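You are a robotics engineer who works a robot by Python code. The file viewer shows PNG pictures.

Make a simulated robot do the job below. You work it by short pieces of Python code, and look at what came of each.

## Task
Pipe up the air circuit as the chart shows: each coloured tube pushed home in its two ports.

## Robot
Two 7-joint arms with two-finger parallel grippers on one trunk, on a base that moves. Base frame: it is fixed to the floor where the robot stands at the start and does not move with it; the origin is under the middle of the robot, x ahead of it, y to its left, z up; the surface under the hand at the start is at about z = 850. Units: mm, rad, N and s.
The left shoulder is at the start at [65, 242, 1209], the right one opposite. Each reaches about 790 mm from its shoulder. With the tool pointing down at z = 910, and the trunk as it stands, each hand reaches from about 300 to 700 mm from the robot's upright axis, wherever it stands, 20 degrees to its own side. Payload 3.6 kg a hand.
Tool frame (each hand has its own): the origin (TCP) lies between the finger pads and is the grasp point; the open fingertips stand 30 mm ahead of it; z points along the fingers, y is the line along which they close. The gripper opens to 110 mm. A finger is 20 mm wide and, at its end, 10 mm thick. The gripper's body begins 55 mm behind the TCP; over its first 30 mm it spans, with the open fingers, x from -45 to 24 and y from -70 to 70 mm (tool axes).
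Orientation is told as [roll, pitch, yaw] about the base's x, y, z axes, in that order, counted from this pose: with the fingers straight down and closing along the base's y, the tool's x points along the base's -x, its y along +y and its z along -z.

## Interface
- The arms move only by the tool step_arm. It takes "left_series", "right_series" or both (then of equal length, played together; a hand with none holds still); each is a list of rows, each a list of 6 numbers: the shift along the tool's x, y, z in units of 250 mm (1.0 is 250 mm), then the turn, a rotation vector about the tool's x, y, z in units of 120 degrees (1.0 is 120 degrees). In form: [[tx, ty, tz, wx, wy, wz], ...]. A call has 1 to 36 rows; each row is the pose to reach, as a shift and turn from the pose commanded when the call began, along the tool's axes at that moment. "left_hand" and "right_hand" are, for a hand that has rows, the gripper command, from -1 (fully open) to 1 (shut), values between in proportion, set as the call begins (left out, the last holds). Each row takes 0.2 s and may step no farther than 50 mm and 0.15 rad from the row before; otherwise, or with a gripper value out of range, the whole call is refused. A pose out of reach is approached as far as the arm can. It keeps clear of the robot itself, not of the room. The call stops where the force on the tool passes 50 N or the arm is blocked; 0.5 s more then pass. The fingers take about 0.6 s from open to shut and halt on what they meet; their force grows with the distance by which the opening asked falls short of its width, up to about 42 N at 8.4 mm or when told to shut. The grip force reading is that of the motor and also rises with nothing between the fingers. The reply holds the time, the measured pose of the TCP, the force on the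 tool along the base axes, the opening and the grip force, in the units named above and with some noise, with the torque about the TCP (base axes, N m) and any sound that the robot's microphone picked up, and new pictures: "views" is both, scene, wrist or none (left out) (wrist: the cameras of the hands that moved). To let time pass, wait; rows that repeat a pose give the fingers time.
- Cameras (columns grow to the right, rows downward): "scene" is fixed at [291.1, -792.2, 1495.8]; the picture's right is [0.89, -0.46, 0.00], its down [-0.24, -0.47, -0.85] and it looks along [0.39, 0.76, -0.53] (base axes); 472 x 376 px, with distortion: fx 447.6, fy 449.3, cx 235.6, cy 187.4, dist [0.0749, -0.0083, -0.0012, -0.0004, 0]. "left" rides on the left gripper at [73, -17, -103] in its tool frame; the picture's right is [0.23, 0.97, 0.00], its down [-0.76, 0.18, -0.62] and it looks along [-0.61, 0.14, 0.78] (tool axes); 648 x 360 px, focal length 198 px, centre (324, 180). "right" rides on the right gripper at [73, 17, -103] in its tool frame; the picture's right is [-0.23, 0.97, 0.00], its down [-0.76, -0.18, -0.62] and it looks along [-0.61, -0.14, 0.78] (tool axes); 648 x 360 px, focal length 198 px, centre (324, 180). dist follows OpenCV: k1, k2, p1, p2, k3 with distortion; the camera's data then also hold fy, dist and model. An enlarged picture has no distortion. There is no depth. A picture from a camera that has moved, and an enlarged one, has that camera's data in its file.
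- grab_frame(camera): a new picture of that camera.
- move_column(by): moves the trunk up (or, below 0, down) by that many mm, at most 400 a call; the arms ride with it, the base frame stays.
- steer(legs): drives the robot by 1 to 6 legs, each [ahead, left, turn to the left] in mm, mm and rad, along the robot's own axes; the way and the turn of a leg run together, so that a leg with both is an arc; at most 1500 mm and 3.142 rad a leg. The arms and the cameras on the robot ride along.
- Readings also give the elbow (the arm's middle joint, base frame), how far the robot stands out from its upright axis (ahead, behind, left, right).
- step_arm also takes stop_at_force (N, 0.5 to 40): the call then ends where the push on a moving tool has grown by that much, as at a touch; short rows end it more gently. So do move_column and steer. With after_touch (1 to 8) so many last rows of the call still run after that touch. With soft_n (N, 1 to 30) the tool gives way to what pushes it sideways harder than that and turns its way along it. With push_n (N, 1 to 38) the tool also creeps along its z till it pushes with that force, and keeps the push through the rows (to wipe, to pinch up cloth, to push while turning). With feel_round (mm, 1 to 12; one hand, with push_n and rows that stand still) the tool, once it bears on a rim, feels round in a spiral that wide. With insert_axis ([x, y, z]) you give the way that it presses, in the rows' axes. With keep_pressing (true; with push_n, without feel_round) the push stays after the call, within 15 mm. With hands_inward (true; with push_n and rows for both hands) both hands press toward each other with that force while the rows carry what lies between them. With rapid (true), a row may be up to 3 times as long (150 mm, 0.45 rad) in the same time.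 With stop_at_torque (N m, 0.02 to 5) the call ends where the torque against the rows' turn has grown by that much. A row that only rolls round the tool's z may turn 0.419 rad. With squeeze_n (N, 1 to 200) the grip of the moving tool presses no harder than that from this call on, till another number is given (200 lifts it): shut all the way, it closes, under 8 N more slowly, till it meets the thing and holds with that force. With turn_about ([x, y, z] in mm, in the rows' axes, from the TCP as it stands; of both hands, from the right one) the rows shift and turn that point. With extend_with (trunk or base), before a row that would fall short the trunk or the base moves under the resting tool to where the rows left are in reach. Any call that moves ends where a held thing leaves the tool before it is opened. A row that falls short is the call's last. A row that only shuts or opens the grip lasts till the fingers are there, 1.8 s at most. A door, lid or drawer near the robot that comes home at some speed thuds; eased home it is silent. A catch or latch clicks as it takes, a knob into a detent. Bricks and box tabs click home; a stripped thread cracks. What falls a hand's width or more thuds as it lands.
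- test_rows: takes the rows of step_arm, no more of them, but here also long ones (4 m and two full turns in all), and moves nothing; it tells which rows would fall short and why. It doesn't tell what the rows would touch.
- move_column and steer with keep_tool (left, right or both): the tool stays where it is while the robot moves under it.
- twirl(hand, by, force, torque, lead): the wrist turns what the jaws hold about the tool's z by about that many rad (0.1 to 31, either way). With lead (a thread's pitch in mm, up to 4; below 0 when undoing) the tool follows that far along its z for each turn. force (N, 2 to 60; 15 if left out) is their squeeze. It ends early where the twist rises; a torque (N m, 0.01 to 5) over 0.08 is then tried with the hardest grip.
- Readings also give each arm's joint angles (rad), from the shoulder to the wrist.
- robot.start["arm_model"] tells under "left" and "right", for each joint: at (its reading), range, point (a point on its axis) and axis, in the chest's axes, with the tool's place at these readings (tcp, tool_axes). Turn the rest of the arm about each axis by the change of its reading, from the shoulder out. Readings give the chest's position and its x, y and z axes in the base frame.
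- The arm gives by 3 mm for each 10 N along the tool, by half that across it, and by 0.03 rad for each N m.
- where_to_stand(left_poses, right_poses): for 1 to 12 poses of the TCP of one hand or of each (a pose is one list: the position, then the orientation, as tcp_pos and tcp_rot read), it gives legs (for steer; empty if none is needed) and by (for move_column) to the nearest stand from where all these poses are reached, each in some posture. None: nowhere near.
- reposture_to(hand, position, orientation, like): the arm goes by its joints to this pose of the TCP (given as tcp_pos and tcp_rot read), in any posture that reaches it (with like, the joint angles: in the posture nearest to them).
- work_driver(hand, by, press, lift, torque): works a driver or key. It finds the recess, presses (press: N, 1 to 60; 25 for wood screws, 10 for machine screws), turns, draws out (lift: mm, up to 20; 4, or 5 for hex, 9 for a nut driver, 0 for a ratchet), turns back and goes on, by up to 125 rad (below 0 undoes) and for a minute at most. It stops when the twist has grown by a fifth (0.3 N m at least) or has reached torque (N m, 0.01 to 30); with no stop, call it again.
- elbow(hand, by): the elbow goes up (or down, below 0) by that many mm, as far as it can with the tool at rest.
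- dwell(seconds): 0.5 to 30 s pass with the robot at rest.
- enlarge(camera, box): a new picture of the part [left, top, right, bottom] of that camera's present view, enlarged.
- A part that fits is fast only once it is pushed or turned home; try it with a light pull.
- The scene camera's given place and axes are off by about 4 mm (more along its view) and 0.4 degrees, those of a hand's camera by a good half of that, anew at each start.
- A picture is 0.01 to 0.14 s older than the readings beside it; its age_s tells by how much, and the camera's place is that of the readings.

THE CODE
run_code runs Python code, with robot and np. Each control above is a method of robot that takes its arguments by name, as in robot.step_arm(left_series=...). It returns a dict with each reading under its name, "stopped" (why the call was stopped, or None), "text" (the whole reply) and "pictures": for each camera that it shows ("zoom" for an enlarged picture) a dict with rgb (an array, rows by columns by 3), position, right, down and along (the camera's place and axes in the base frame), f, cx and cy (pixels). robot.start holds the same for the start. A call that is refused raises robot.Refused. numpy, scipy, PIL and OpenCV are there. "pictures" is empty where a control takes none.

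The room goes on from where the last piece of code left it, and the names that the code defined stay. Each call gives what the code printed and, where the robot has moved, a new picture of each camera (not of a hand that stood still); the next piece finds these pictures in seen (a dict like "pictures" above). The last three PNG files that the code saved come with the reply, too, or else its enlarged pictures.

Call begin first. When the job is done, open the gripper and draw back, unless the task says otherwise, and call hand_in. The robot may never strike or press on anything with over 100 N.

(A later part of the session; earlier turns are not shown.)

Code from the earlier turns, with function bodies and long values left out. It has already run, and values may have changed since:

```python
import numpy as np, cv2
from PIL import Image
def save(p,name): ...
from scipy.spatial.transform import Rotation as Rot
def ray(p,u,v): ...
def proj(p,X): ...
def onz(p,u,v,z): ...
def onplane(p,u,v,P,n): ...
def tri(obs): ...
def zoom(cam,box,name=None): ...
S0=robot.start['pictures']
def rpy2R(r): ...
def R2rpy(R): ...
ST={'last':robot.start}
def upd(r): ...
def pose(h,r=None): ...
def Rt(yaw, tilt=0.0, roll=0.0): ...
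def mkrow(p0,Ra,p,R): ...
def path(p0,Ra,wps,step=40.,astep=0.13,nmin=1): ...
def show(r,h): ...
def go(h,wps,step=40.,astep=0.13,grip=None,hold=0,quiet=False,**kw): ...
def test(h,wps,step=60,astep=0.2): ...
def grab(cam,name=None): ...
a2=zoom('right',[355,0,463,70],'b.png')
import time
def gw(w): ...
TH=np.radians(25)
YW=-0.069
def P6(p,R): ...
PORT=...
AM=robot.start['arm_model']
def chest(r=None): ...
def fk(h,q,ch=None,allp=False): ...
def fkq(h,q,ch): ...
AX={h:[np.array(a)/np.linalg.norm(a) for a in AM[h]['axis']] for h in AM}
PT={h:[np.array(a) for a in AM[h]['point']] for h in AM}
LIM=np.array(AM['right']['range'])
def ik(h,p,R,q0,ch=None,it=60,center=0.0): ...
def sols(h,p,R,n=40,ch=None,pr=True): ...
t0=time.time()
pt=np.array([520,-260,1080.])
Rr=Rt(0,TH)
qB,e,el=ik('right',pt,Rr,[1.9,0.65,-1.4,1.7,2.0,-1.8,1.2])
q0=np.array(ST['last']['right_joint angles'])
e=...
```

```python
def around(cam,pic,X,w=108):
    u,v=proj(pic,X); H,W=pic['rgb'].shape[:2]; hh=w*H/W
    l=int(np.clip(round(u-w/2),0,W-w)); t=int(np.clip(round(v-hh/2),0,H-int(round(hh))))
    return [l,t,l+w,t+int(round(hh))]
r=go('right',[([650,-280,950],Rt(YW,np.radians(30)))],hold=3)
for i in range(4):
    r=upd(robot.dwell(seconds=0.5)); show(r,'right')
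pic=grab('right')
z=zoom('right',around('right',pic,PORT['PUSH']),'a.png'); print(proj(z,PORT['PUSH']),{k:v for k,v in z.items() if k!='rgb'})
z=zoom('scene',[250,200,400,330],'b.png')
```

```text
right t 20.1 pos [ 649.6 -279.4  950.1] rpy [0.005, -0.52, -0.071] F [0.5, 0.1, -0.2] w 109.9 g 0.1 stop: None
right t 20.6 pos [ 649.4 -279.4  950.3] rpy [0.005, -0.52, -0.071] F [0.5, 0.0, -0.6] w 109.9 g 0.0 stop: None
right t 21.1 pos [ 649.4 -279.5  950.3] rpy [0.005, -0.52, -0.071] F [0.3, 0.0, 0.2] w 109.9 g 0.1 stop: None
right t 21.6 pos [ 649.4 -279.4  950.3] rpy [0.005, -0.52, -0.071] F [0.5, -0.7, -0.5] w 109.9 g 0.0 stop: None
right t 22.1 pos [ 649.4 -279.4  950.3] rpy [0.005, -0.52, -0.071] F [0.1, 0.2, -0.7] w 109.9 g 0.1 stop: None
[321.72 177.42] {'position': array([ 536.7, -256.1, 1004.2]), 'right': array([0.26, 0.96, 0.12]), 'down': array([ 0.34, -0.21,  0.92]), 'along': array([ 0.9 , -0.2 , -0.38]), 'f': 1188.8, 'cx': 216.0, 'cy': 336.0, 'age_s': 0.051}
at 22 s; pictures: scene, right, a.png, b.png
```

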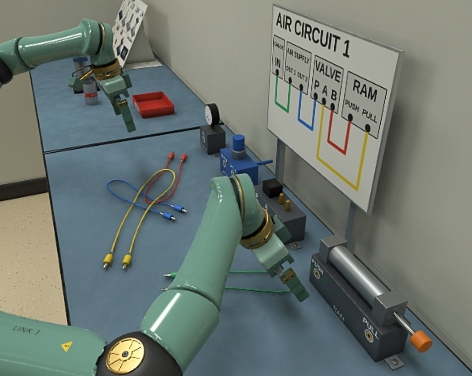

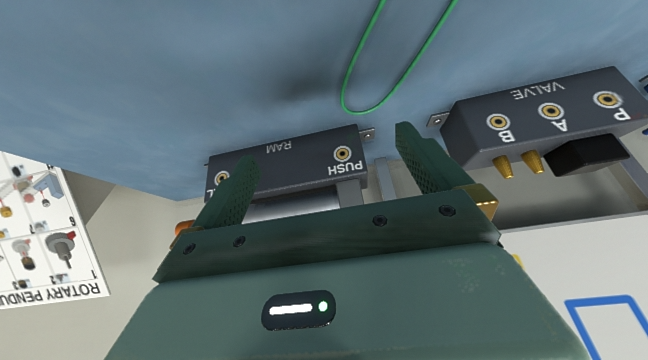

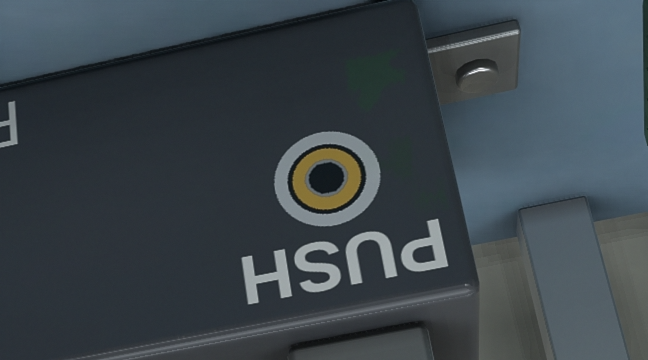

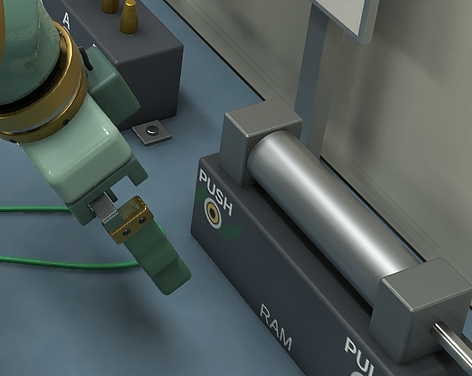

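```python
def camonly(p): return {k:v for k,v in p.items() if k!='rgb'}
def find_port(z,X,maxd=70):
    rgb=z['rgb'].astype(float); r,g,b=rgb[...,0],rgb[...,1],rgb[...,2]
    m=((r-b>35)&(g-b>20)&(r>g)).astype(np.uint8)
    cs,hi=cv2.findContours(m,cv2.RETR_CCOMP,cv2.CHAIN_APPROX_NONE)
    if hi is None: return None
    uv=proj(z,X); best=None
    for i,c in enumerate(cs):
        if hi[0][i][3]!=-1 or hi[0][i][2]==-1 or len(c)<30: continue
        el=cv2.fitEllipse(c); A=np.pi*el[1][0]*el[1][1]/4
        if abs(cv2.contourArea(c)/A-1)>0.04: continue
        kids=[cs[j] for j in range(len(cs)) if hi[0][j][3]==i and len(cs[j])>12]
        if not kids: continue
        k=max(kids,key=len); e2=cv2.fitEllipse(k)
        if np.linalg.norm(np.array(e2[0])-el[0])>2.5: continue
        c0=(np.array(el[0])*2+np.array(e2[0]))/3; d=np.linalg.norm(c0-uv)
        if d<maxd and (best is None or d<best[0]): best=(d,c0,el[1])
    return best
OBS=[]
def observe(cam,names=None):
    pic=grab(cam); H,W=pic['rgb'].shape[:2]; got=[]
    for n in names or PORT:
        X=np.array(PORT[n],float)
        if (X-pic['position'])@pic['along']<60: continue
        u,v=proj(pic,X)
        if not(15<u<W-15 and 10<v<(H-10 if cam=='scene' else 235)): continue
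        if cam!='scene' and np.linalg.norm(X-pic['position'])>480: continue
        z=zoom(cam,around(cam,pic,X,108 if cam!='scene' else 79))
        b=find_port(z,X)
        if b: OBS.append((cam,n,camonly(z),b[1])); got.append((n,round(b[0],1)))
    print(cam,got)
observe('right'); observe('scene')
d=np.radians
for p,yw,t,ro in [([640,-400,960],YW,30,0),([620,-370,1020],YW-0.4,20,0),([620,-420,960],YW+0.45,35,0),([660,-200,1000],YW-0.3,25,0),([660,-110,945],YW,30,0),([620,-60,1010],YW+0.3,25,0),([600,-160,940],YW+0.4,38,0),([560,-260,1040],YW,40,0)]:
    r=go('right',[(p,Rt(yw,d(t),ro))],hold=3); observe('right')
observe('scene')
```

```text
right [('P', np.float64(63.5)), ('A', np.float64(45.8)), ('B', np.float64(29.4)), ('PUSH', np.float64(4.5))]
scene [('PUSH', np.float64(12.4)), ('PULL', np.float64(19.0))]
right t 23.6 pos [ 638.5 -402.4  959.9] rpy [0.002, -0.528, -0.077] F [-0.5, 0.6, 0.2] w 109.9 g 0.0 stop: None
right [('PUSH', np.float64(14.6)), ('PULL', np.float64(14.5))]
right t 25.1 pos [ 621.4 -369.1 1019.6] rpy [0.0, -0.347, -0.467] F [-1.2, -0.6, -0.4] w 109.9 g 0.0 stop: None
right [('PUSH', np.float64(10.6)), ('PULL', np.float64(8.5))]
right t 27.2 pos [ 618.4 -420.4  961.1] rpy [-0.008, -0.611, 0.386] F [0.3, 0.0, -0.2] w 109.9 g 0.0 stop: None
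right [('A', np.float64(22.3)), ('B', np.float64(18.0)), ('PULL', np.float64(14.1))]
right t 29.2 pos [ 660.8 -200.2 1001.4] rpy [-0.001, -0.431, -0.363] F [0.8, 0.4, 0.9] w 109.9 g 0.0 stop: None
right [('P', np.float64(53.3)), ('A', np.float64(31.4)), ('B', np.float64(17.0)), ('PUSH', np.float64(7.8))]
right t 30.6 pos [ 660.4 -110.3  944.8] rpy [-0.001, -0.521, -0.076] F [0.2, -0.3, -0.4] w 109.9 g 0.0 stop: None
right [('A', np.float64(16.0)), ('B', np.float64(9.6)), ('PUSH', np.float64(24.7)), ('PULL', np.float64(42.7))]
right t 31.8 pos [ 619.1  -57.3 1009.3] rpy [-0.004, -0.441, 0.232] F [0.3, 0.2, 0.5] w 109.9 g 0.1 stop: None
right [('OUT1', np.float64(22.1)), ('P', np.float64(5.2)), ('A', np.float64(0.8)), ('B', np.float64(6.2)), ('PUSH', np.float64(32.9)), ('PULL', np.float64(62.6))]
right t 33.3 pos [ 599.7 -161.   938.9] rpy [0.007, -0.667, 0.329] F [0.6, 0.0, 0.3] w 109.9 g 0.1 stop: None
right [('OUT2', np.float64(18.2)), ('P', np.float64(9.7)), ('A', np.float64(4.6)), ('B', np.float64(5.2)), ('PUSH', np.float64(33.9))]
right t 34.8 pos [ 560.5 -260.4 1040.7] rpy [-0.003, -0.693, -0.063] F [-0.6, 0.5, -0.2] w 109.9 g 0.0 stop: None
right [('P', np.float64(22.8)), ('A', np.float64(16.1)), ('B', np.float64(10.0)), ('PUSH', np.float64(5.4)), ('PULL', np.float64(15.4))]
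scene [('P', np.float64(4.8)), ('A', np.float64(6.5)), ('B', np.float64(9.3)), ('PUSH', np.float64(12.5)), ('PULL', np.float64(19.0))]
at 35 s; pictures: scene, right, 120_zoom.png, 121_zoom.png, 122_zoom.png
```

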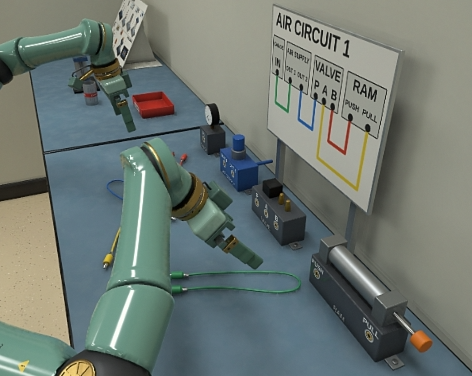

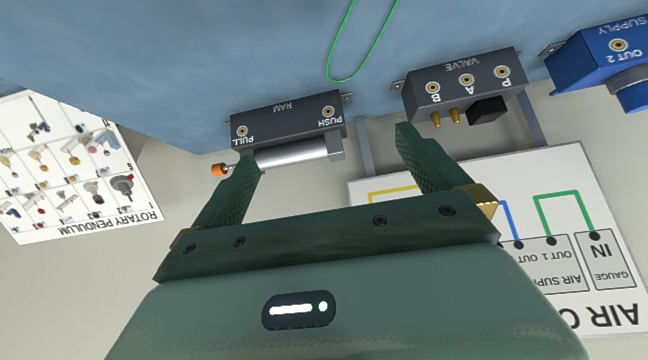

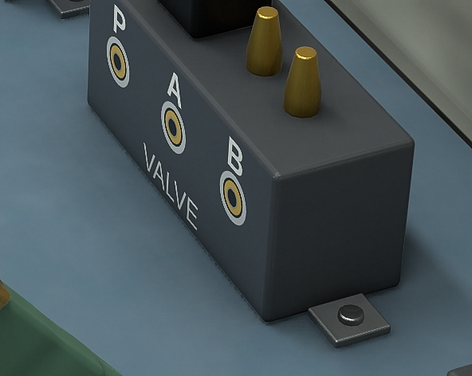

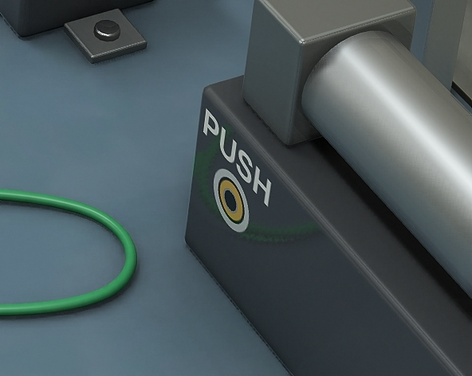

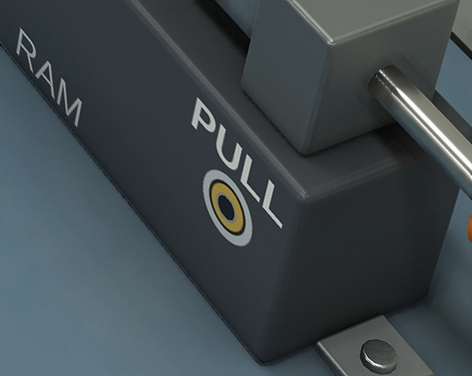

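```python
r=go('right',[([540,-330,1040],Rt(YW,d(25)))],hold=2)
for p,yw,t,ro in [([660,360,1000],YW,30,0),([690,370,950],YW,30,0),([640,280,1020],YW+0.45,25,0),([660,260,960],YW-0.4,33,0),([675,180,950],YW,30,0),([640,120,1020],YW+0.35,25,0),([640,60,960],YW-0.45,35,0),([660,10,950],YW,30,0),([560,200,1040],YW,40,0)]:
    r=go('left',[(p,Rt(yw,d(t),ro))],hold=3); observe('left')
observe('scene',['IN','OUT1','OUT2'])
from scipy.optimize import least_squares
def corr(p,c):
    # c: camera-frame shift (3) and turn (3)
    q=dict(p); M=np.array([p['right'],p['down'],p['along']],float).T
    q['position']=np.asarray(p['position'],float)+M@c[:3]
    M2=M@Rot.from_rotvec(c[3:6]).as_matrix()
    q['right'],q['down'],q['along']=M2.T
    return q
NAMES=list(PORT); CAMS=['left','right','scene']
def bundle():
    def res(x):
        out=[]
        for cam,n,p,uv in OBS:
            i=CAMS.index(cam); q=corr(p,x[24+6*i:30+6*i]); X=x[3*NAMES.index(n):3*NAMES.index(n)+3]
            out+=list((proj(q,X)-uv)/p['f']*((X-q['position'])@q['along'])/0.3)
        for i in range(3):
            s=[3,3,3,.005,.005,.005] if i<2 else [6,6,6,.008,.008,.008]
            out+=list(x[24+6*i:30+6*i]/s)
        return np.array(out)
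    x0=np.r_[np.array([PORT[n] for n in NAMES],float).ravel(),np.zeros(18)]
    s=least_squares(res,x0,loss='soft_l1',x_scale='jac'); return s.x,res(s.x)
x,rs=bundle()
for i,n in enumerate(NAMES): print(n,x[3*i:3*i+3])
for i,c in enumerate(CAMS): print(c,x[24+6*i:27+6*i],np.round(x[27+6*i:30+6*i]*1000,1))
e=np.linalg.norm(rs[:-18].reshape(-1,2),axis=1)*0.3; print(len(e),np.round(e,1))
```

```text
right t 35.8 pos [ 540.8 -328.8 1040.6] rpy [0.003, -0.439, -0.074] F [-0.1, 0.8, -0.1] w 109.9 g 0.1 stop: None
left t 37.6 pos [659.4 358.1 999.9] rpy [0.0, -0.525, -0.065] F [-0.6, -0.1, -0.1] w 110.0 g 0.1 stop: None
left [('IN', np.float64(7.7)), ('OUT1', np.float64(8.2)), ('OUT2', np.float64(11.5))]
left t 38.8 pos [691.2 369.4 949.5] rpy [0.001, -0.52, -0.073] F [1.0, -0.8, 0.5] w 110.0 g 0.1 stop: None
left [('IN', np.float64(9.0)), ('OUT1', np.float64(10.2)), ('OUT2', np.float64(12.8))]
left t 40.3 pos [ 639.6  281.7 1020.7] rpy [0.001, -0.436, 0.384] F [0.3, -0.5, -0.5] w 110.0 g 0.1 stop: None
left [('IN', np.float64(1.0)), ('OUT1', np.float64(2.0)), ('OUT2', np.float64(7.3))]
left t 42.4 pos [660.2 258.2 960.6] rpy [0.004, -0.582, -0.471] F [0.5, -0.9, -1.0] w 110.0 g 0.1 stop: None
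left [('IN', np.float64(9.8)), ('OUT1', np.float64(5.8)), ('OUT2', np.float64(4.0)), ('A', np.float64(4.3)), ('B', np.float64(2.9))]
left t 44.0 pos [673.7 181.6 950.3] rpy [-0.002, -0.52, -0.071] F [-0.9, -0.4, 0.0] w 110.0 g 0.1 stop: None
left [('IN', np.float64(14.4)), ('OUT1', np.float64(11.3)), ('OUT2', np.float64(9.8)), ('P', np.float64(9.4)), ('A', np.float64(7.7)), ('B', np.float64(9.3))]
left t 45.3 pos [ 639.8  121.1 1019.7] rpy [-0.001, -0.432, 0.284] F [-0.7, 0.2, 0.2] w 110.0 g 0.1 stop: None
left [('OUT1', np.float64(6.2)), ('OUT2', np.float64(6.4)), ('P', np.float64(10.6)), ('A', np.float64(11.9)), ('B', np.float64(11.3))]
left t 47.4 pos [641.6  58.  959.8] rpy [0.01, -0.613, -0.522] F [0.4, -0.9, -0.7] w 110.0 g 0.1 stop: None
left [('OUT1', np.float64(29.2)), ('OUT2', np.float64(23.6)), ('P', np.float64(15.1)), ('A', np.float64(13.1)), ('B', np.float64(11.3)), ('PUSH', np.float64(8.1))]
left t 49.0 pos [660.1   9.3 951.4] rpy [-0.005, -0.521, -0.074] F [0.3, 0.2, 0.6] w 110.0 g 0.0 stop: None
left [('IN', np.float64(14.2)), ('OUT1', np.float64(12.8)), ('P', np.float64(12.2)), ('A', np.float64(12.3)), ('PUSH', np.float64(17.3))]
left t 50.9 pos [ 559.7  200.6 1039.4] rpy [-0.004, -0.696, -0.067] F [0.3, -0.8, -0.4] w 110.0 g 0.1 stop: None
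left [('IN', np.float64(10.1)), ('OUT1', np.float64(10.4)), ('OUT2', np.float64(10.4)), ('P', np.float64(12.5)), ('A', np.float64(12.8)), ('B', np.float64(12.1))]
scene []
IN [786.22 375.08 887.16]
OUT1 [773.85 205.68 887.72]
OUT2 [769.28 146.02 887.91]
P [759.15  -3.35 888.09]
A [755.62 -53.26 888.17]
B [ 752.13 -103.19  888.23]
PUSH [ 740.86 -272.81  888.25]
PULL [ 730.41 -432.49  887.79]
left [ 1.21 -2.79  3.89] [ 1.1 -2.6 -1.9]
right [ 1.9  -3.39 -5.1 ] [-3.7  0.6  0.1]
scene [-0.32 -4.99  9.04] [-5.   0.3 -8.1]
84 [0.8 0.9 0.9 0.7 0.1 0.  0.8 0.5 0.1 0.3 1.3 1.4 1.7 0.4 0.2 0.3 0.4 1.2 0.8 0.5 0.4 0.2 0.4 0.3 0.2 0.4 0.6 0.4 0.7 0.9 1.1 2.  0.6 0.4 0.2 0.3 0.9
 0.1 0.  0.1 0.1 0.  0.5 0.9 1.1 0.6 0.6 0.6 1.  1.2 1.6 1.  0.7 0.7 0.6 0.6 1.2 0.6 0.4 0.3 0.3 0.5 0.7 0.6 0.3 0.3 0.2 1.9 1.7 1.5 1.4 1.3 1.2 0.6
 0.6 0.6 0.8 0.7 0.6 0.7 0.7 1.1 1.3 1.6]
at 51 s; pictures: scene, right, left, 190_zoom.png, 191_zoom.png, 192_zoom.png
```

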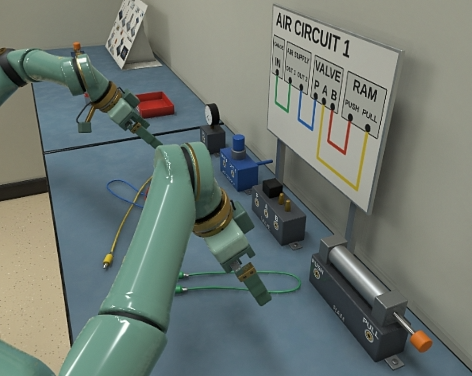

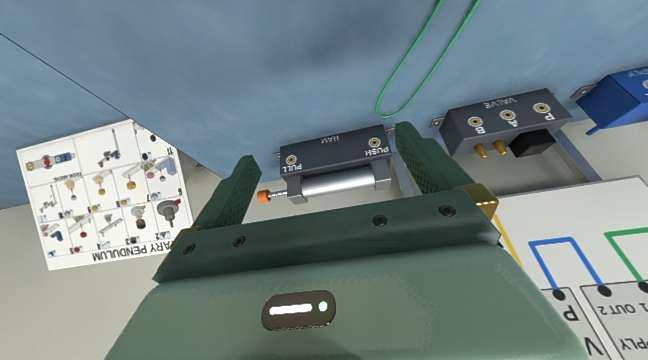

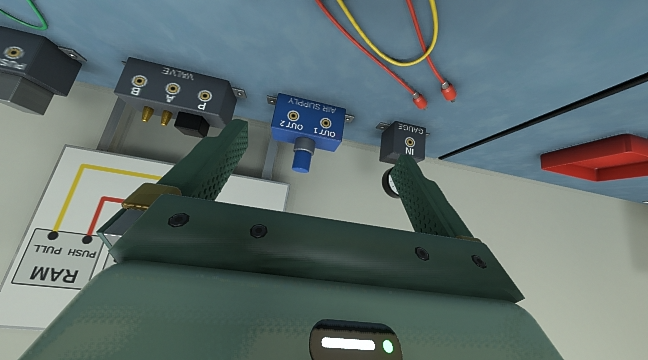

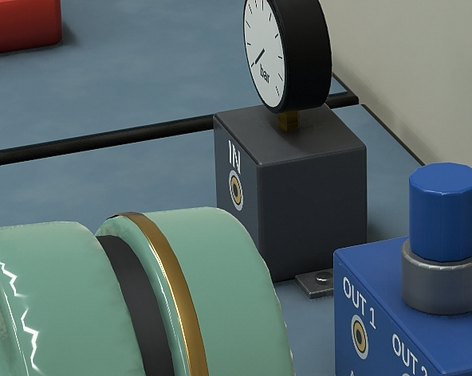

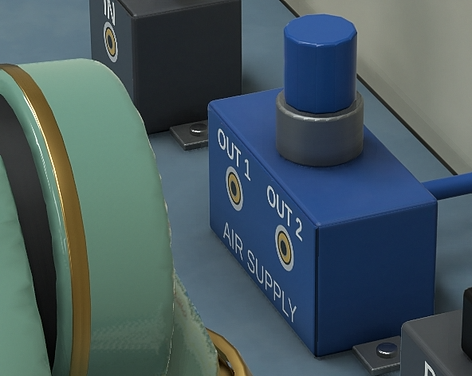

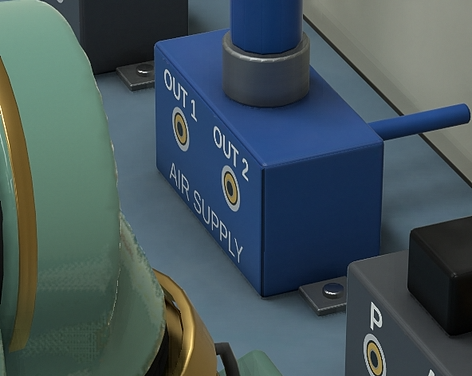

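```python
PORT={n:x[3*i:3*i+3].copy() for i,n in enumerate(NAMES)}
CAL={c:x[24+6*i:30+6*i].copy() for i,c in enumerate(CAMS)}
def C(p,cam): return corr(p,CAL[cam])
a2c=C(a2,'right')
print(tri([(C(S0['scene'],'scene'),127,260),(C(S0['right'],'right'),374,109),(C(S0['left'],'left'),159,35)]))
for z_ in (855,857.5):
    print(onz(a2c,108,260,z_),onz(a2c,285,330,z_))
def tcp_for(T,R): return np.asarray(T,float)-30*R[:,2]
r=go('right',[([560,-420,1040],Rt(YW,d(25)))],hold=1)
R=Rt(-2.1,TH)
test('left',[([480,100,1020],Rt(-1.2,TH)),(tcp_for([425,-35,950],R),R),(tcp_for([425,-35,856],R),R)])
r=go('left',[([480,100,1020],Rt(-1.2,TH)),(tcp_for([415,-52,940],R),R)],grip=gw(50),hold=3)
print(r['left_joint angles'],r['left_elbow'])
```

```text
(array([427.28, -30.9 , 858.12]), [1.2, 1.3, 1.2])
[413.87 -51.38 855.  ] [440.2   -6.98 855.  ]
[413.54 -51.77 857.5 ] [439.65  -7.72 857.5 ]
right t 52.2 pos [ 560.1 -420.6 1039.5] rpy [0.002, -0.439, -0.074] F [-0.1, -0.7, -0.3] w 109.9 g 0.0 stop: None
13 every row is in reach
left t 56.0 pos [420.6 -41.2 966.8] rpy [-0.001, -0.433, -2.095] F [0.2, 0.2, -0.1] w 50.2 g 0.1 stop: None
[1.923, 0.304, -1.339, 1.85, 2.429, -1.702, -0.003] [429.0, 311.5, 1071.4]
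at 56 s; pictures: scene, right, left
```

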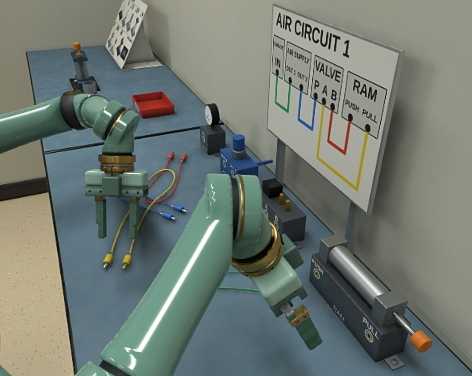

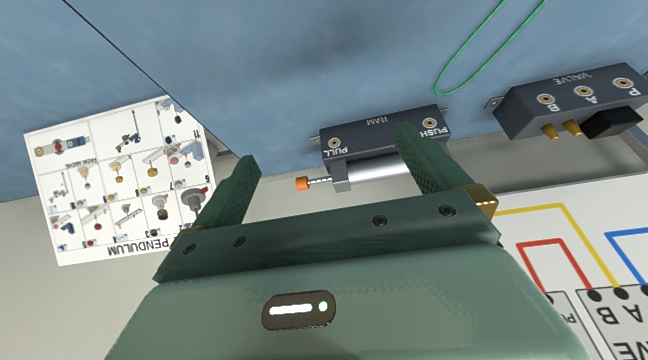

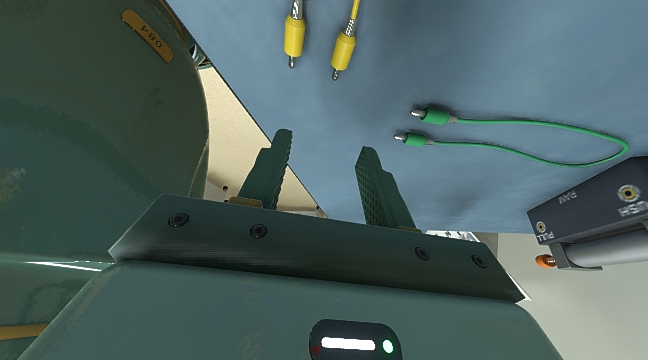

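```python
HUE={'yellow':(20,36),'green':(55,88),'blue':(100,120),'red':(-10,10)}
def cmask(rgb,col):
    hsv=cv2.cvtColor(np.ascontiguousarray(rgb).astype(np.uint8),cv2.COLOR_RGB2HSV).astype(int)
    h=hsv[...,0]; 
    if col=='red': h=np.where(h>150,h-180,h)
    lo,hi=HUE[col]; smin={'yellow':110,'green':125,'blue':150,'red':120}[col]
    return ((h>=lo)&(h<=hi)&(hsv[...,1]>smin)&(hsv[...,2]>(55 if col=='green' else 35))).astype(np.uint8)
PROF=[(0,6.7),(1,7.5),(22,7.5),(26,5.0)]
def axis_of(yaw,el=0): return np.array([np.cos(yaw)*np.cos(el),np.sin(yaw)*np.cos(el),np.sin(el)])
def projN(p,X):
    D=np.asarray(X,float)-p['position']; zc=D@p['along']
    return np.c_[p['cx']+p['f']*(D@p['right'])/zc,p['cy']+p['f']*(D@p['down'])/zc]
def rings(F,a,prof,n=48):
    u=np.cross(a,[0,0,1.]);u/=np.linalg.norm(u);v=np.cross(a,u);t=np.linspace(0,2*np.pi,n,endpoint=False)
    return np.vstack([F-s*a+r*(np.outer(np.cos(t),u)+np.outer(np.sin(t),v)) for s,r in prof])
from scipy.spatial import ConvexHull
def sdist(p,F,a,pts,prof=None):
    eq=ConvexHull(projN(p,rings(F,a,prof or PROF))).equations
    return (pts@eq[:,:2].T+eq[:,2]).max(1)
def body_contour(z,col,Xc):
    m=cmask(z['rgb'],col); sc=z['f']/((Xc-z['position'])@z['along'])
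    m=cv2.morphologyEx(m,cv2.MORPH_CLOSE,np.ones((3,3),np.uint8))
    k=max(3,int(5.5*sc)|1); mo=cv2.morphologyEx(m,cv2.MORPH_OPEN,cv2.getStructuringElement(cv2.MORPH_ELLIPSE,(k,k)))
    n,lab,st,cen=cv2.connectedComponentsWithStats(mo); uv=proj(z,Xc)
    i=1+np.argmin(np.linalg.norm(cen[1:]-uv,axis=1))
    mm=cv2.dilate((lab==i).astype(np.uint8),np.ones((k//2|1,k//2|1),np.uint8))&m
    c=max(cv2.findContours(mm,cv2.RETR_EXTERNAL,cv2.CHAIN_APPROX_NONE)[0],key=len)[:,0].astype(float)
    hull=cv2.convexHull(c.astype(np.float32))
    dd=np.array([cv2.pointPolygonTest(hull,(float(x_),float(y_)),True) for x_,y_ in c])
    return c[dd<1.5],cen[i],sc
def draw(z,F,a,name=None,img=None,extra=()):
    im=np.ascontiguousarray(z['rgb']).astype(np.uint8).copy() if img is None else img
    for prof,colr in [(PROF,(255,0,255)),([(-14,1.8),(-12.5,3),(0,3)],(0,255,255)),([(26,4),(35,2.7)],(0,255,255))]:
        P=projN(z,rings(F,a,prof)); hl=P[ConvexHull(P).vertices]
        cv2.polylines(im,[np.round(hl*16).astype(np.int32)],True,colr,1,cv2.LINE_AA,4)
    for X in extra:
        u,v=proj(z,X); cv2.drawMarker(im,(int(round(u)),int(round(v))),(255,255,255),cv2.MARKER_CROSS,9,1)
    if name: Image.fromarray(im).save(name)
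    return im
ZP=857.5
def fit_plug(cam,col,Xc,yaw,name='a.png',free_z=False,w=None,el=0):
    pic=C(grab(cam),cam); Xc=np.array(Xc,float)
    dist=(Xc-pic['position'])@pic['along']
    w=w or int(np.clip(198/dist*75*1.8,108,300))
    z=C(zoom(cam,around(cam,pic,Xc,w)),cam)
    pts,cen,sc=body_contour(z,col,Xc)
    c0=onz(z,*cen,Xc[2])
    def un(x): 
        a=axis_of(x[2],el); return np.array([x[0],x[1],x[3] if free_z else Xc[2]])+13*a,a
    f=lambda x:(sdist(z,*un(x),pts)+0.5)/sc
    s=least_squares(f,[c0[0],c0[1],yaw]+([Xc[2]] if free_z else []),loss='soft_l1',f_scale=0.3,diff_step=1e-5,x_scale=[1,1,.05]+([1] if free_z else []))
    F,a=un(s.x); draw(z,F,a,name)
    print(col,'front',F,'yaw %.3f'%s.x[2],'rms %.2f'%np.sqrt(np.mean(f(s.x)**2)))
    return F,s.x[2],z,pts
F,yw,z,pts=fit_plug('left','yellow',[427,-31,ZP],-2.1)
F2,yw2,z_,pts_=fit_plug('left','yellow',[427,-31,ZP],-2.1,'b.png',free_z=True)
save(z,'c.png')
```

```text
yellow front [424.26 -39.92 857.5 ] yaw -2.113 rms 0.40
yellow front [422.74 -43.81 850.92] yaw -2.120 rms 0.10
at 56 s; pictures: a.png, b.png, c.png
```

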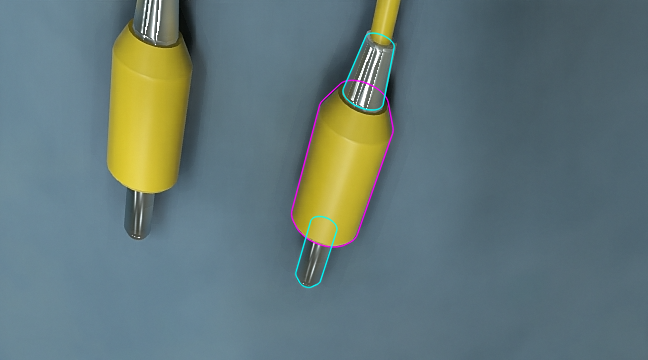

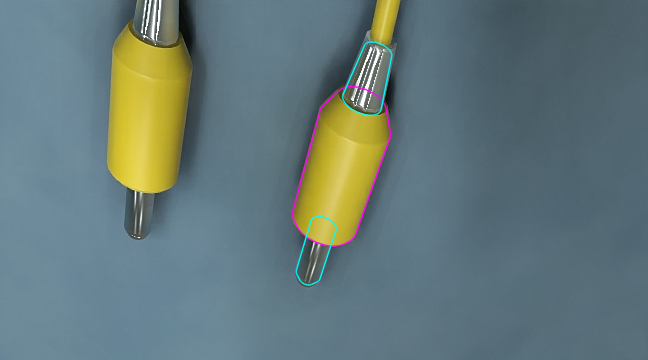

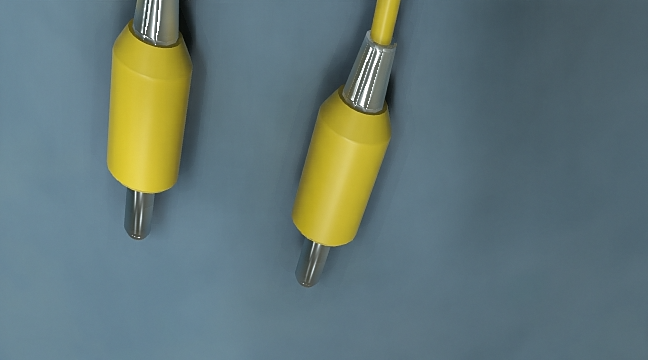

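```python
zA,ptsA=z,pts
a=axis_of(yw); R=Rt(yw,TH); T=F-12.5*a; T[2]=885
r=go('left',[(tcp_for(T,R),R)],grip=gw(32),hold=3)
F,yw,z,pts=fit_plug('left','yellow',F-13*a,yw,free_z=False)
def f(x):
    prof=[(0,x[4]-0.8),(1,x[4]),(x[5],x[4]),(x[6],x[7])]
    a=axis_of(x[3]); return np.r_[sdist(zA,x[:3],a,ptsA,prof)+.5,sdist(z,x[:3],a,pts,prof)+.5]
s=least_squares(f,[*F,yw,7.3,21,25,5],loss='soft_l1',diff_step=1e-5,x_scale=[1,1,1,.05,1,1,1,1]); print(s.x,np.sqrt(np.mean(f(s.x)**2)))
```

```text
left t 57.1 pos [437.5 -18.8 911.9] rpy [0.008, -0.441, -2.118] F [0.1, -0.2, 0.3] w 31.9 g 0.0 stop: None
yellow front [426.86 -38.49 857.5 ] yaw -2.106 rms 0.68
[423.58 -41.98 854.13  -2.13   7.32  22.8   20.99  -1.98] 3.7672708164598747
at 57 s; pictures: scene, left, a.png
```

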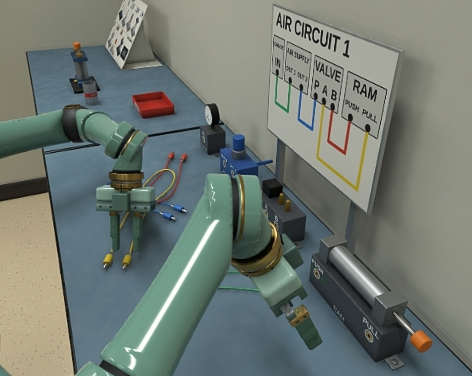

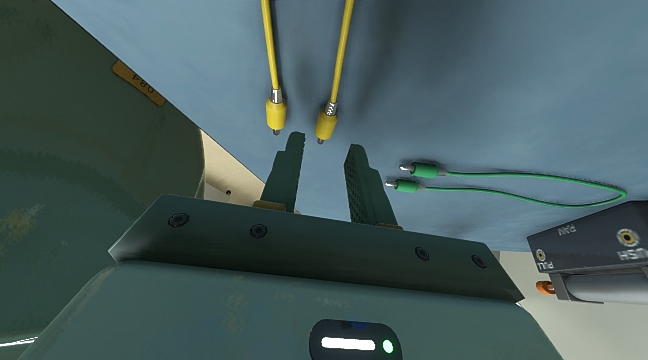

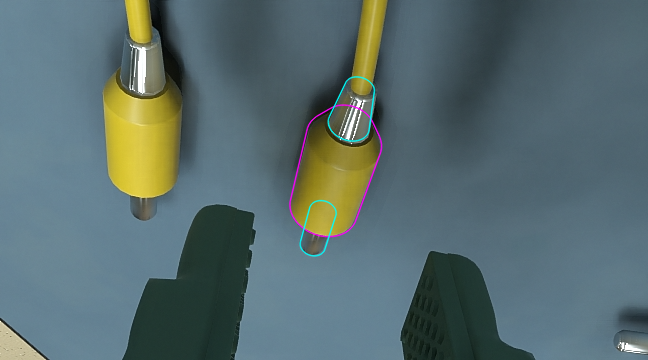

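```python
zB,ptsB=z,pts
def f(x):
    prof=[(0,x[4]-0.8),(1,x[4]),(x[5]-4,x[4]),(x[5],x[4]*0.68)]
    a=axis_of(x[3],x[6]); return np.r_[sdist(zA,x[:3],a,ptsA,prof)+.5,sdist(zB,x[:3],a,ptsB,prof)+.5,x[6]*10]
s=least_squares(f,[423,-42,854,yw,7.3,25,0],loss='soft_l1',x_scale=[1,1,1,.05,1,1,.05]); print(np.round(s.x,3).tolist(),np.sqrt(np.mean(f(s.x)**2)))
F=s.x[:3]; yw=s.x[3]
a=axis_of(yw); R=Rt(yw,TH); T=F-12.5*a; T[2]=866
r=go('left',[(tcp_for(T,R),R)],hold=2)
T[2]=845
r=go('left',[(tcp_for(T,R),R)],step=1.5,stop_at_force=3,hold=0)
print(r['text'])
p,Rm=pose('left'); print('tip',p+30*Rm[:,2])
z=C(zoom('left',[270,95,390,175],'b.png'),'left'); draw(z,F,a,'a.png',extra=[p+Rm@[sx*10,sy*16,30] for sx in(1,-1) for sy in (1,-1)]);
```

```text
[423.955, -41.786, 852.883, -2.091, 7.321, 27.539, -0.233] 3.67191311553719
left t 57.9 pos [435.6 -21.6 894.2] rpy [-0.006, -0.435, -2.088] F [-0.5, 0.5, -0.5] w 31.9 g 0.0 stop: None
left t 60.5 pos [436.6 -19.4 882.3] rpy [-0.004, -0.435, -2.088] F [0.1, -0.2, -0.3] w 31.9 g 0.0 stop: stopped in row 10 (left hand): the force on the tool changed by as much as was asked; the commanded pose now lies on the row's line, as far along as the tool got
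time_s: 60.5
left_tcp_pos: [436.6, -19.4, 882.3]
left_tcp_rot: [-0.004, -0.435, -2.088]
left_wrist_force: [0.1, -0.2, -0.3]
left_torque: [-0.03, 0.01, 0.02]
left_width: 31.9
left_grasp_force: 0.0
left_joint angles: [1.726, 0.382, -1.389, 1.883, 2.229, -1.648, -0.115]
left_elbow: [422.8, 328.8, 1014.2]
right_tcp_pos: [559.8, -421.1, 1038.9]
right_tcp_rot: [0.001, -0.436, -0.065]
right_wrist_force: [-0.2, 0.6, 0.0]
right_torque: [0.0, 0.03, 0.01]
right_width: 109.9
right_grasp_force: 0.0
right_joint angles: [2.11, 1.246, -1.337, 1.756, 2.164, -2.014, 1.227]
right_elbow: [244.1, -528.9, 1087.2]
left joints allow a turn about the tool's z of: [3.491, -3.84]
trunk travel left (down, up): [-167.0, 596.0]
robot x, y, heading: [0.7, -3.8, 0.001]
stands out: [587.0, 270.0, 391.0, 595.0]
chest position: [105.7, 0.5, 1053.3]
chest axes: [[0.9564, 0.0, -0.2922], [0.0, 1.0, 0.0001], [0.2922, -0.0001, 0.9564]]
stopped in row 10 (left hand): the force on the tool changed by as much as was asked; the commanded pose now lies on the row's line, as far along as the tool got
tip [430.24 -30.33 855.09]
at 61 s; pictures: scene, left, b.png, a.png
```

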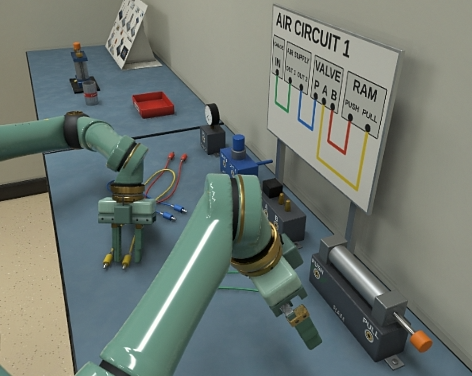

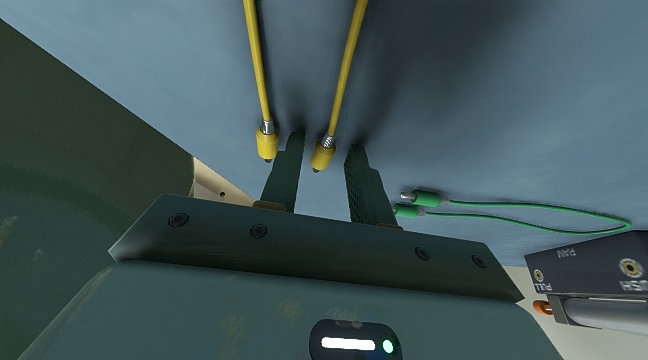

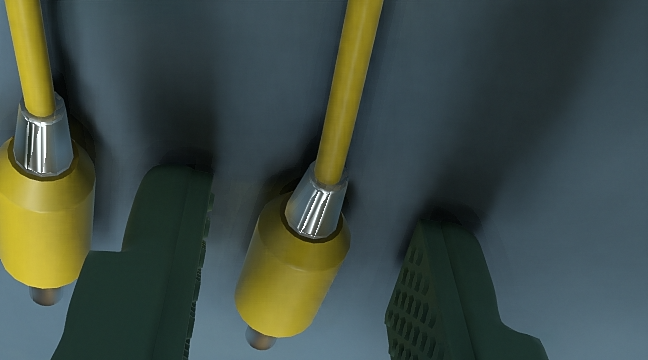

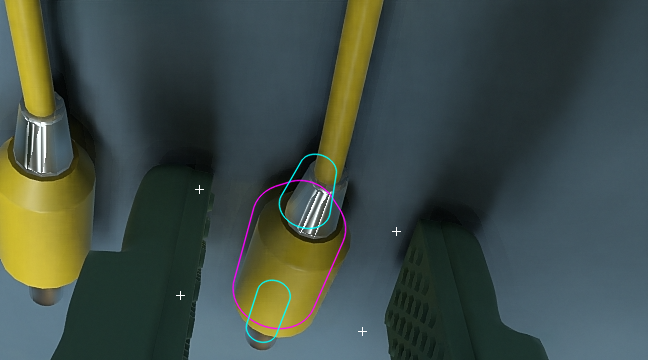

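```python
zC=z
p,Rm=pose('left'); R=Rt(-2.11,TH)
r=go('left',[(p+[0,0,0.5],R)],hold=1)
p,Rm=pose('left')
r=go('left',[(p,Rm)],grip=1,hold=4)
GR={'left':pose('left')}
zD=C(zoom('left',[270,95,390,175],'a.png'),'left')
p,Rm=pose('left')
r=go('left',[(p+[0,0,30],R)],step=10,hold=3)
zE=C(zoom('left',[270,105,378,165],'b.png'),'left')
zoom('scene',[85,215,164,278],'c.png');
```

```text
left t 61.1 pos [436.8 -19.2 882.6] rpy [0.005, -0.432, -2.11] F [-0.1, 0.5, -0.1] w 31.9 g 0.0 stop: None
left t 62.9 pos [437.1 -19.1 882.5] rpy [0.005, -0.433, -2.107] F [-0.2, -0.3, -0.5] w 13.6 g 41.8 stop: None
left t 64.2 pos [437.9 -17.8 913.2] rpy [-0.006, -0.442, -2.113] F [-0.6, 0.4, 0.0] w 13.6 g 42.2 stop: None
at 64 s; pictures: scene, left, a.png, b.png, c.png
```

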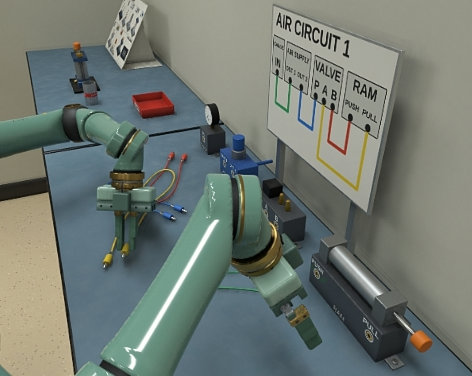

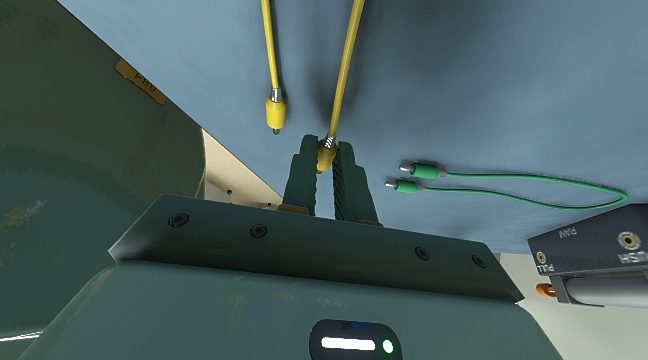

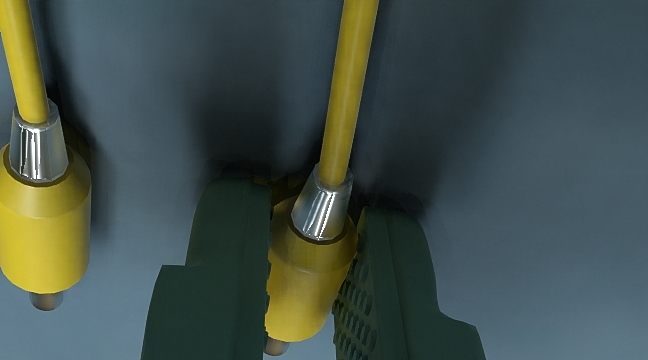

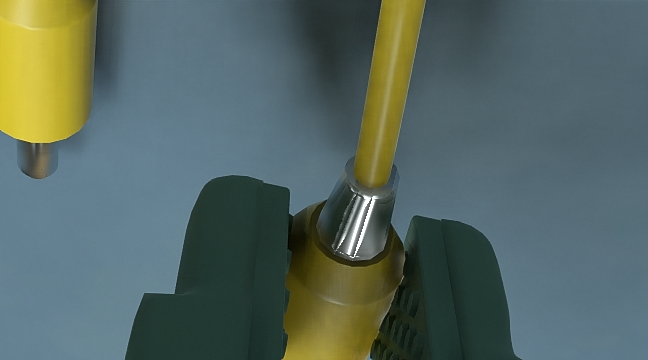

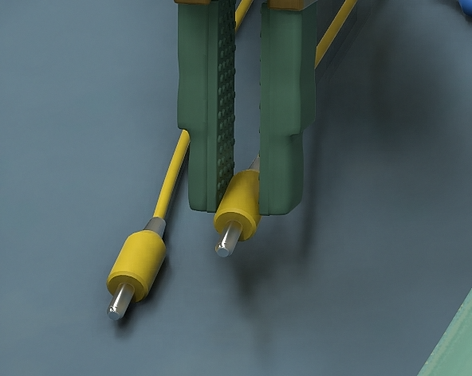

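```python
YW=-0.070
AXP=axis_of(YW)
Rin=Rt(YW,TH)
def Tgo(h,wps,**kw): return go(h,[(tcp_for(T,R),R) for T,R in wps],**kw)
r=Tgo('left',[([450,-10,990],Rt(-1.8,TH)),([560,0,990],Rt(-0.9,TH))],step=20,astep=0.08,hold=2)
p1=grab('scene','a.png')
r=Tgo('left',[([640,-40,940],Rin)],step=20,astep=0.08,hold=2)
test('left',[(tcp_for(PORT['A']-12*AXP,Rin),Rin)],step=20)
print(r['left_joint angles'])
```

```text
left t 68.5 pos [ 551.3    9.1 1016.9] rpy [0.008, -0.444, -0.902] F [0.8, -0.8, -0.2] w 13.5 g 41.8 stop: None
left t 71.4 pos [626.7 -40.3 966.3] rpy [0.003, -0.431, -0.072] F [-0.1, 0.3, -0.2] w 13.5 g 41.9 stop: None
6 every row is in reach
[2.255, 0.033, -1.824, 1.3, 2.054, -1.532, 1.651]
at 71 s; pictures: scene, left, a.png
```

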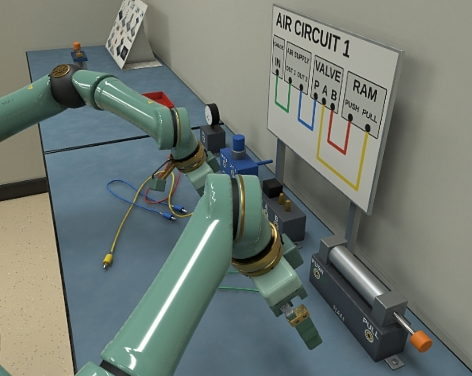

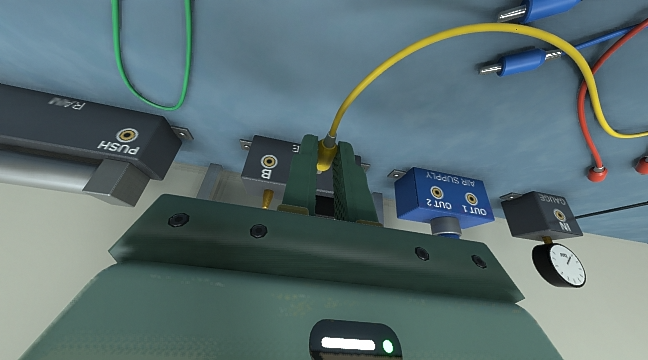

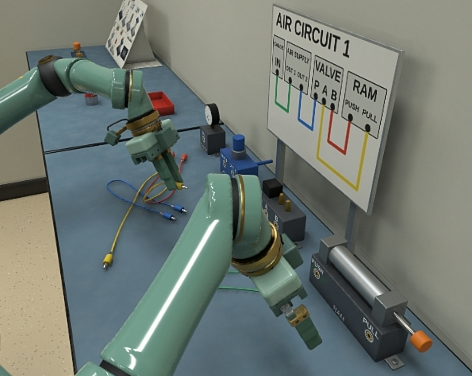

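```python
def aim(h,cam_pos,target,yaw,tilt): pass
T=PORT['A']-(12.5+14+15)*AXP; T[2]=886
r=Tgo('left',[(T+[-20,0,10],Rin),(T,Rin)],step=15,hold=3)
Rr=Rt(1.15,d(42))
test('right',[([650,-290,960],Rr)])
r=go('right',[([600,-330,1000],Rt(0.6,d(35))),([650,-270,955],Rr)],hold=3)
print(r['right_joint angles'],r['right_elbow'])
pr=C(grab('right'),'right'); zr=C(zoom('right',around('right',pr,PORT['A']-20*AXP),'a.png'),'right')
ps=C(grab('scene'),'scene'); zs=C(zoom('scene',around('scene',ps,PORT['A']-20*AXP,79),'b.png'),'scene')
zl=C(zoom('left',[270,130,378,190],'c.png'),'left')
```

```text
left t 73.5 pos [702.8 -47.3 913.3] rpy [-0.002, -0.434, -0.072] F [-0.2, -0.3, -0.2] w 13.5 g 42.1 stop: None
7 every row is in reach
right t 76.6 pos [ 651.2 -270.   956.5] rpy [-0.002, -0.734, 1.15] F [1.1, -0.1, 0.3] w 109.9 g 0.0 stop: None
[1.669, 0.916, -1.093, 1.395, 2.325, -1.548, -0.269] [335.8, -471.7, 1020.8]
at 77 s; pictures: scene, right, left, a.png, b.png, c.png
```

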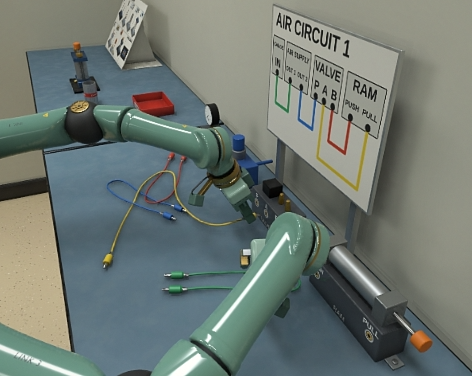

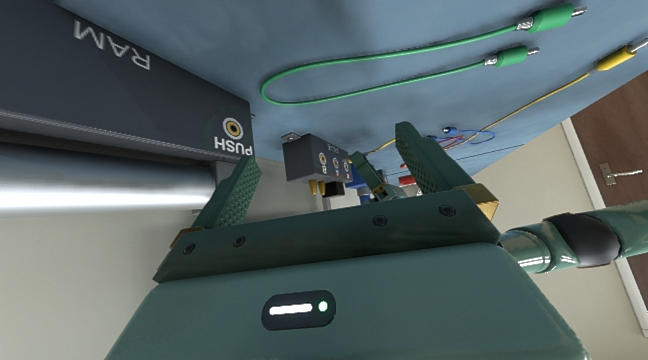

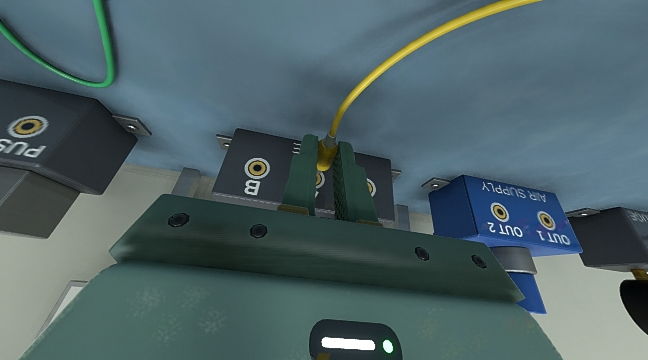

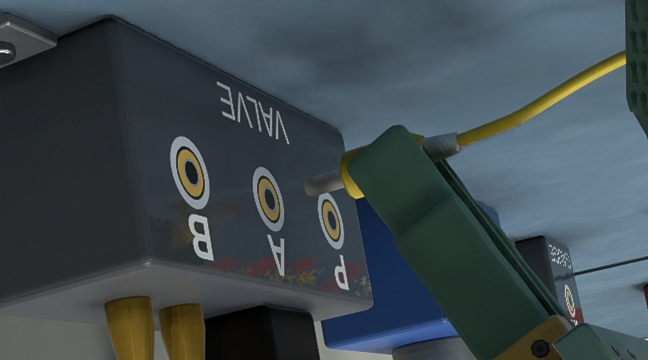

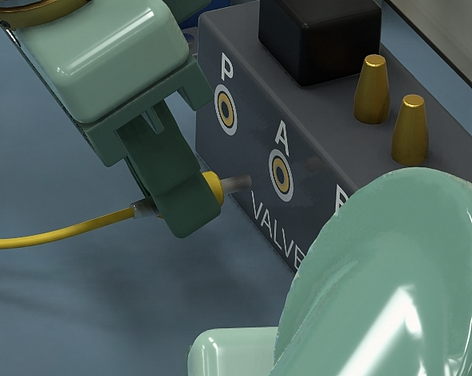

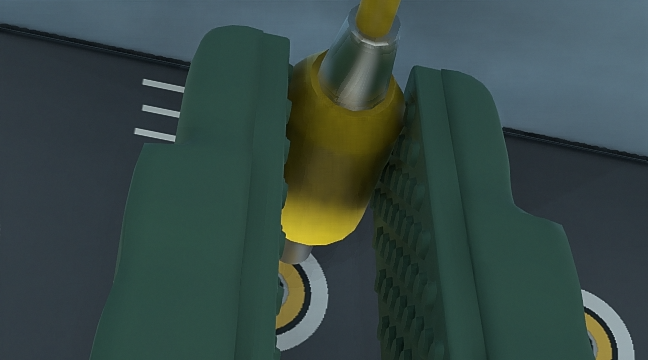

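```python
def anchor(z,X,uv):
    q=dict(z); dd=np.array(uv,float)-proj(z,X); q['cx']=z['cx']+dd[0]; q['cy']=z['cy']+dd[1]; print('anchor shift px',dd); return q
def auto_anchor(z,n):
    b=find_port(z,PORT[n],40)
    return anchor(z,PORT[n],b[1]) if b else None
zr2=auto_anchor(zr,'A'); zs2=auto_anchor(zs,'A') or anchor(zs,PORT['A'],(281,175))
print(proj(zl,PORT['A']))
LAT=np.array([-AXP[1],AXP[0],0]); UP=np.array([0,0,1.])
def rel(X,n): D=np.asarray(X)-PORT[n]; return np.array([D@AXP,D@LAT,D[2]])
tip,e=tri([(zr2,305,188),(zs2,251,181),(zl,293,250)]); print('tip',rel(tip,'A'),e)
fe,e=tri([(zr2,457,143),(zs2,133,209),(zl,375,22)]); print('ferr',rel(fe,'A'),e,np.linalg.norm(tip-fe))
tip2,e=tri([(zr2,305,188),(zs2,251,181)]); print('tip',rel(tip2,'A'),e)
fe2,e=tri([(zr2,457,143),(zs2,133,209)]); print('ferr',rel(fe2,'A'),e)
p,Rm=pose('left'); print('T',rel(p+30*Rm[:,2],'A'))
print('tool',Rm.T@(tip-p),Rm.T@(fe-p))
```

```text
anchor shift px [1.1  2.77]
anchor shift px [0.86 0.35]
[259.76 295.25]
tip [-11.91   2.69  -1.41] [0.5, 0.2, 0.6]
ferr [-62.49   2.39  -1.35] [0.5, 0.6, 1.0] 50.583054476397706
tip [-12.31   1.52  -0.55] [0.0, 0.0]
ferr [-61.9    3.37  -1.39] [0.1, 0.1]
T [-40.56   2.37  -2.11]
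tool [-26.31   0.4   41.35] [19.6  -0.04 20.13]
at 77 s; pictures: none, as the robot has not moved
```

```python
def fine(h,p,R,tol=0.4,n=4):
    for i in range(n):
        r=go(h,[(p,R)],step=15,hold=2,quiet=True); q,Rm=pose(h)
        e=np.linalg.norm(q-p); ea=np.linalg.norm(Rot.from_matrix(Rm.T@R).as_rotvec())
        if r['stopped'] or (e<tol and ea<0.006): break
    print(h,'fine',i+1,'err',q-p,'ang %.3f'%ea,'F',r[h+'_wrist_force'],r['stopped']); return r
TIP={'left':np.array([-26.3,0.2,41.0])}
def tipnow(h): p,Rm=pose(h); return p+Rm@TIP[h]
def tip_to(h,X,R,**k): return fine(h,np.asarray(X)-R@TIP[h],R,**k)
r=tip_to('left',PORT['A']-3*AXP,Rin); print(rel(tipnow('left'),'A'))
zr=C(zoom('right',around('right',pr,PORT['A']-20*AXP),'a.png'),'right')
zs=C(zoom('scene',around('scene',ps,PORT['A']-20*AXP,79),'b.png'),'scene')
zl=C(zoom('left',[270,130,378,190],'c.png'),'left')
```

```text
left fine 4 err [-1.15  0.37 -0.01] ang 0.005 F [0.5, -0.2, 0.5] None
[-4.1   0.13  0.1 ]
at 79 s; pictures: scene, left, a.png, b.png, c.png
```

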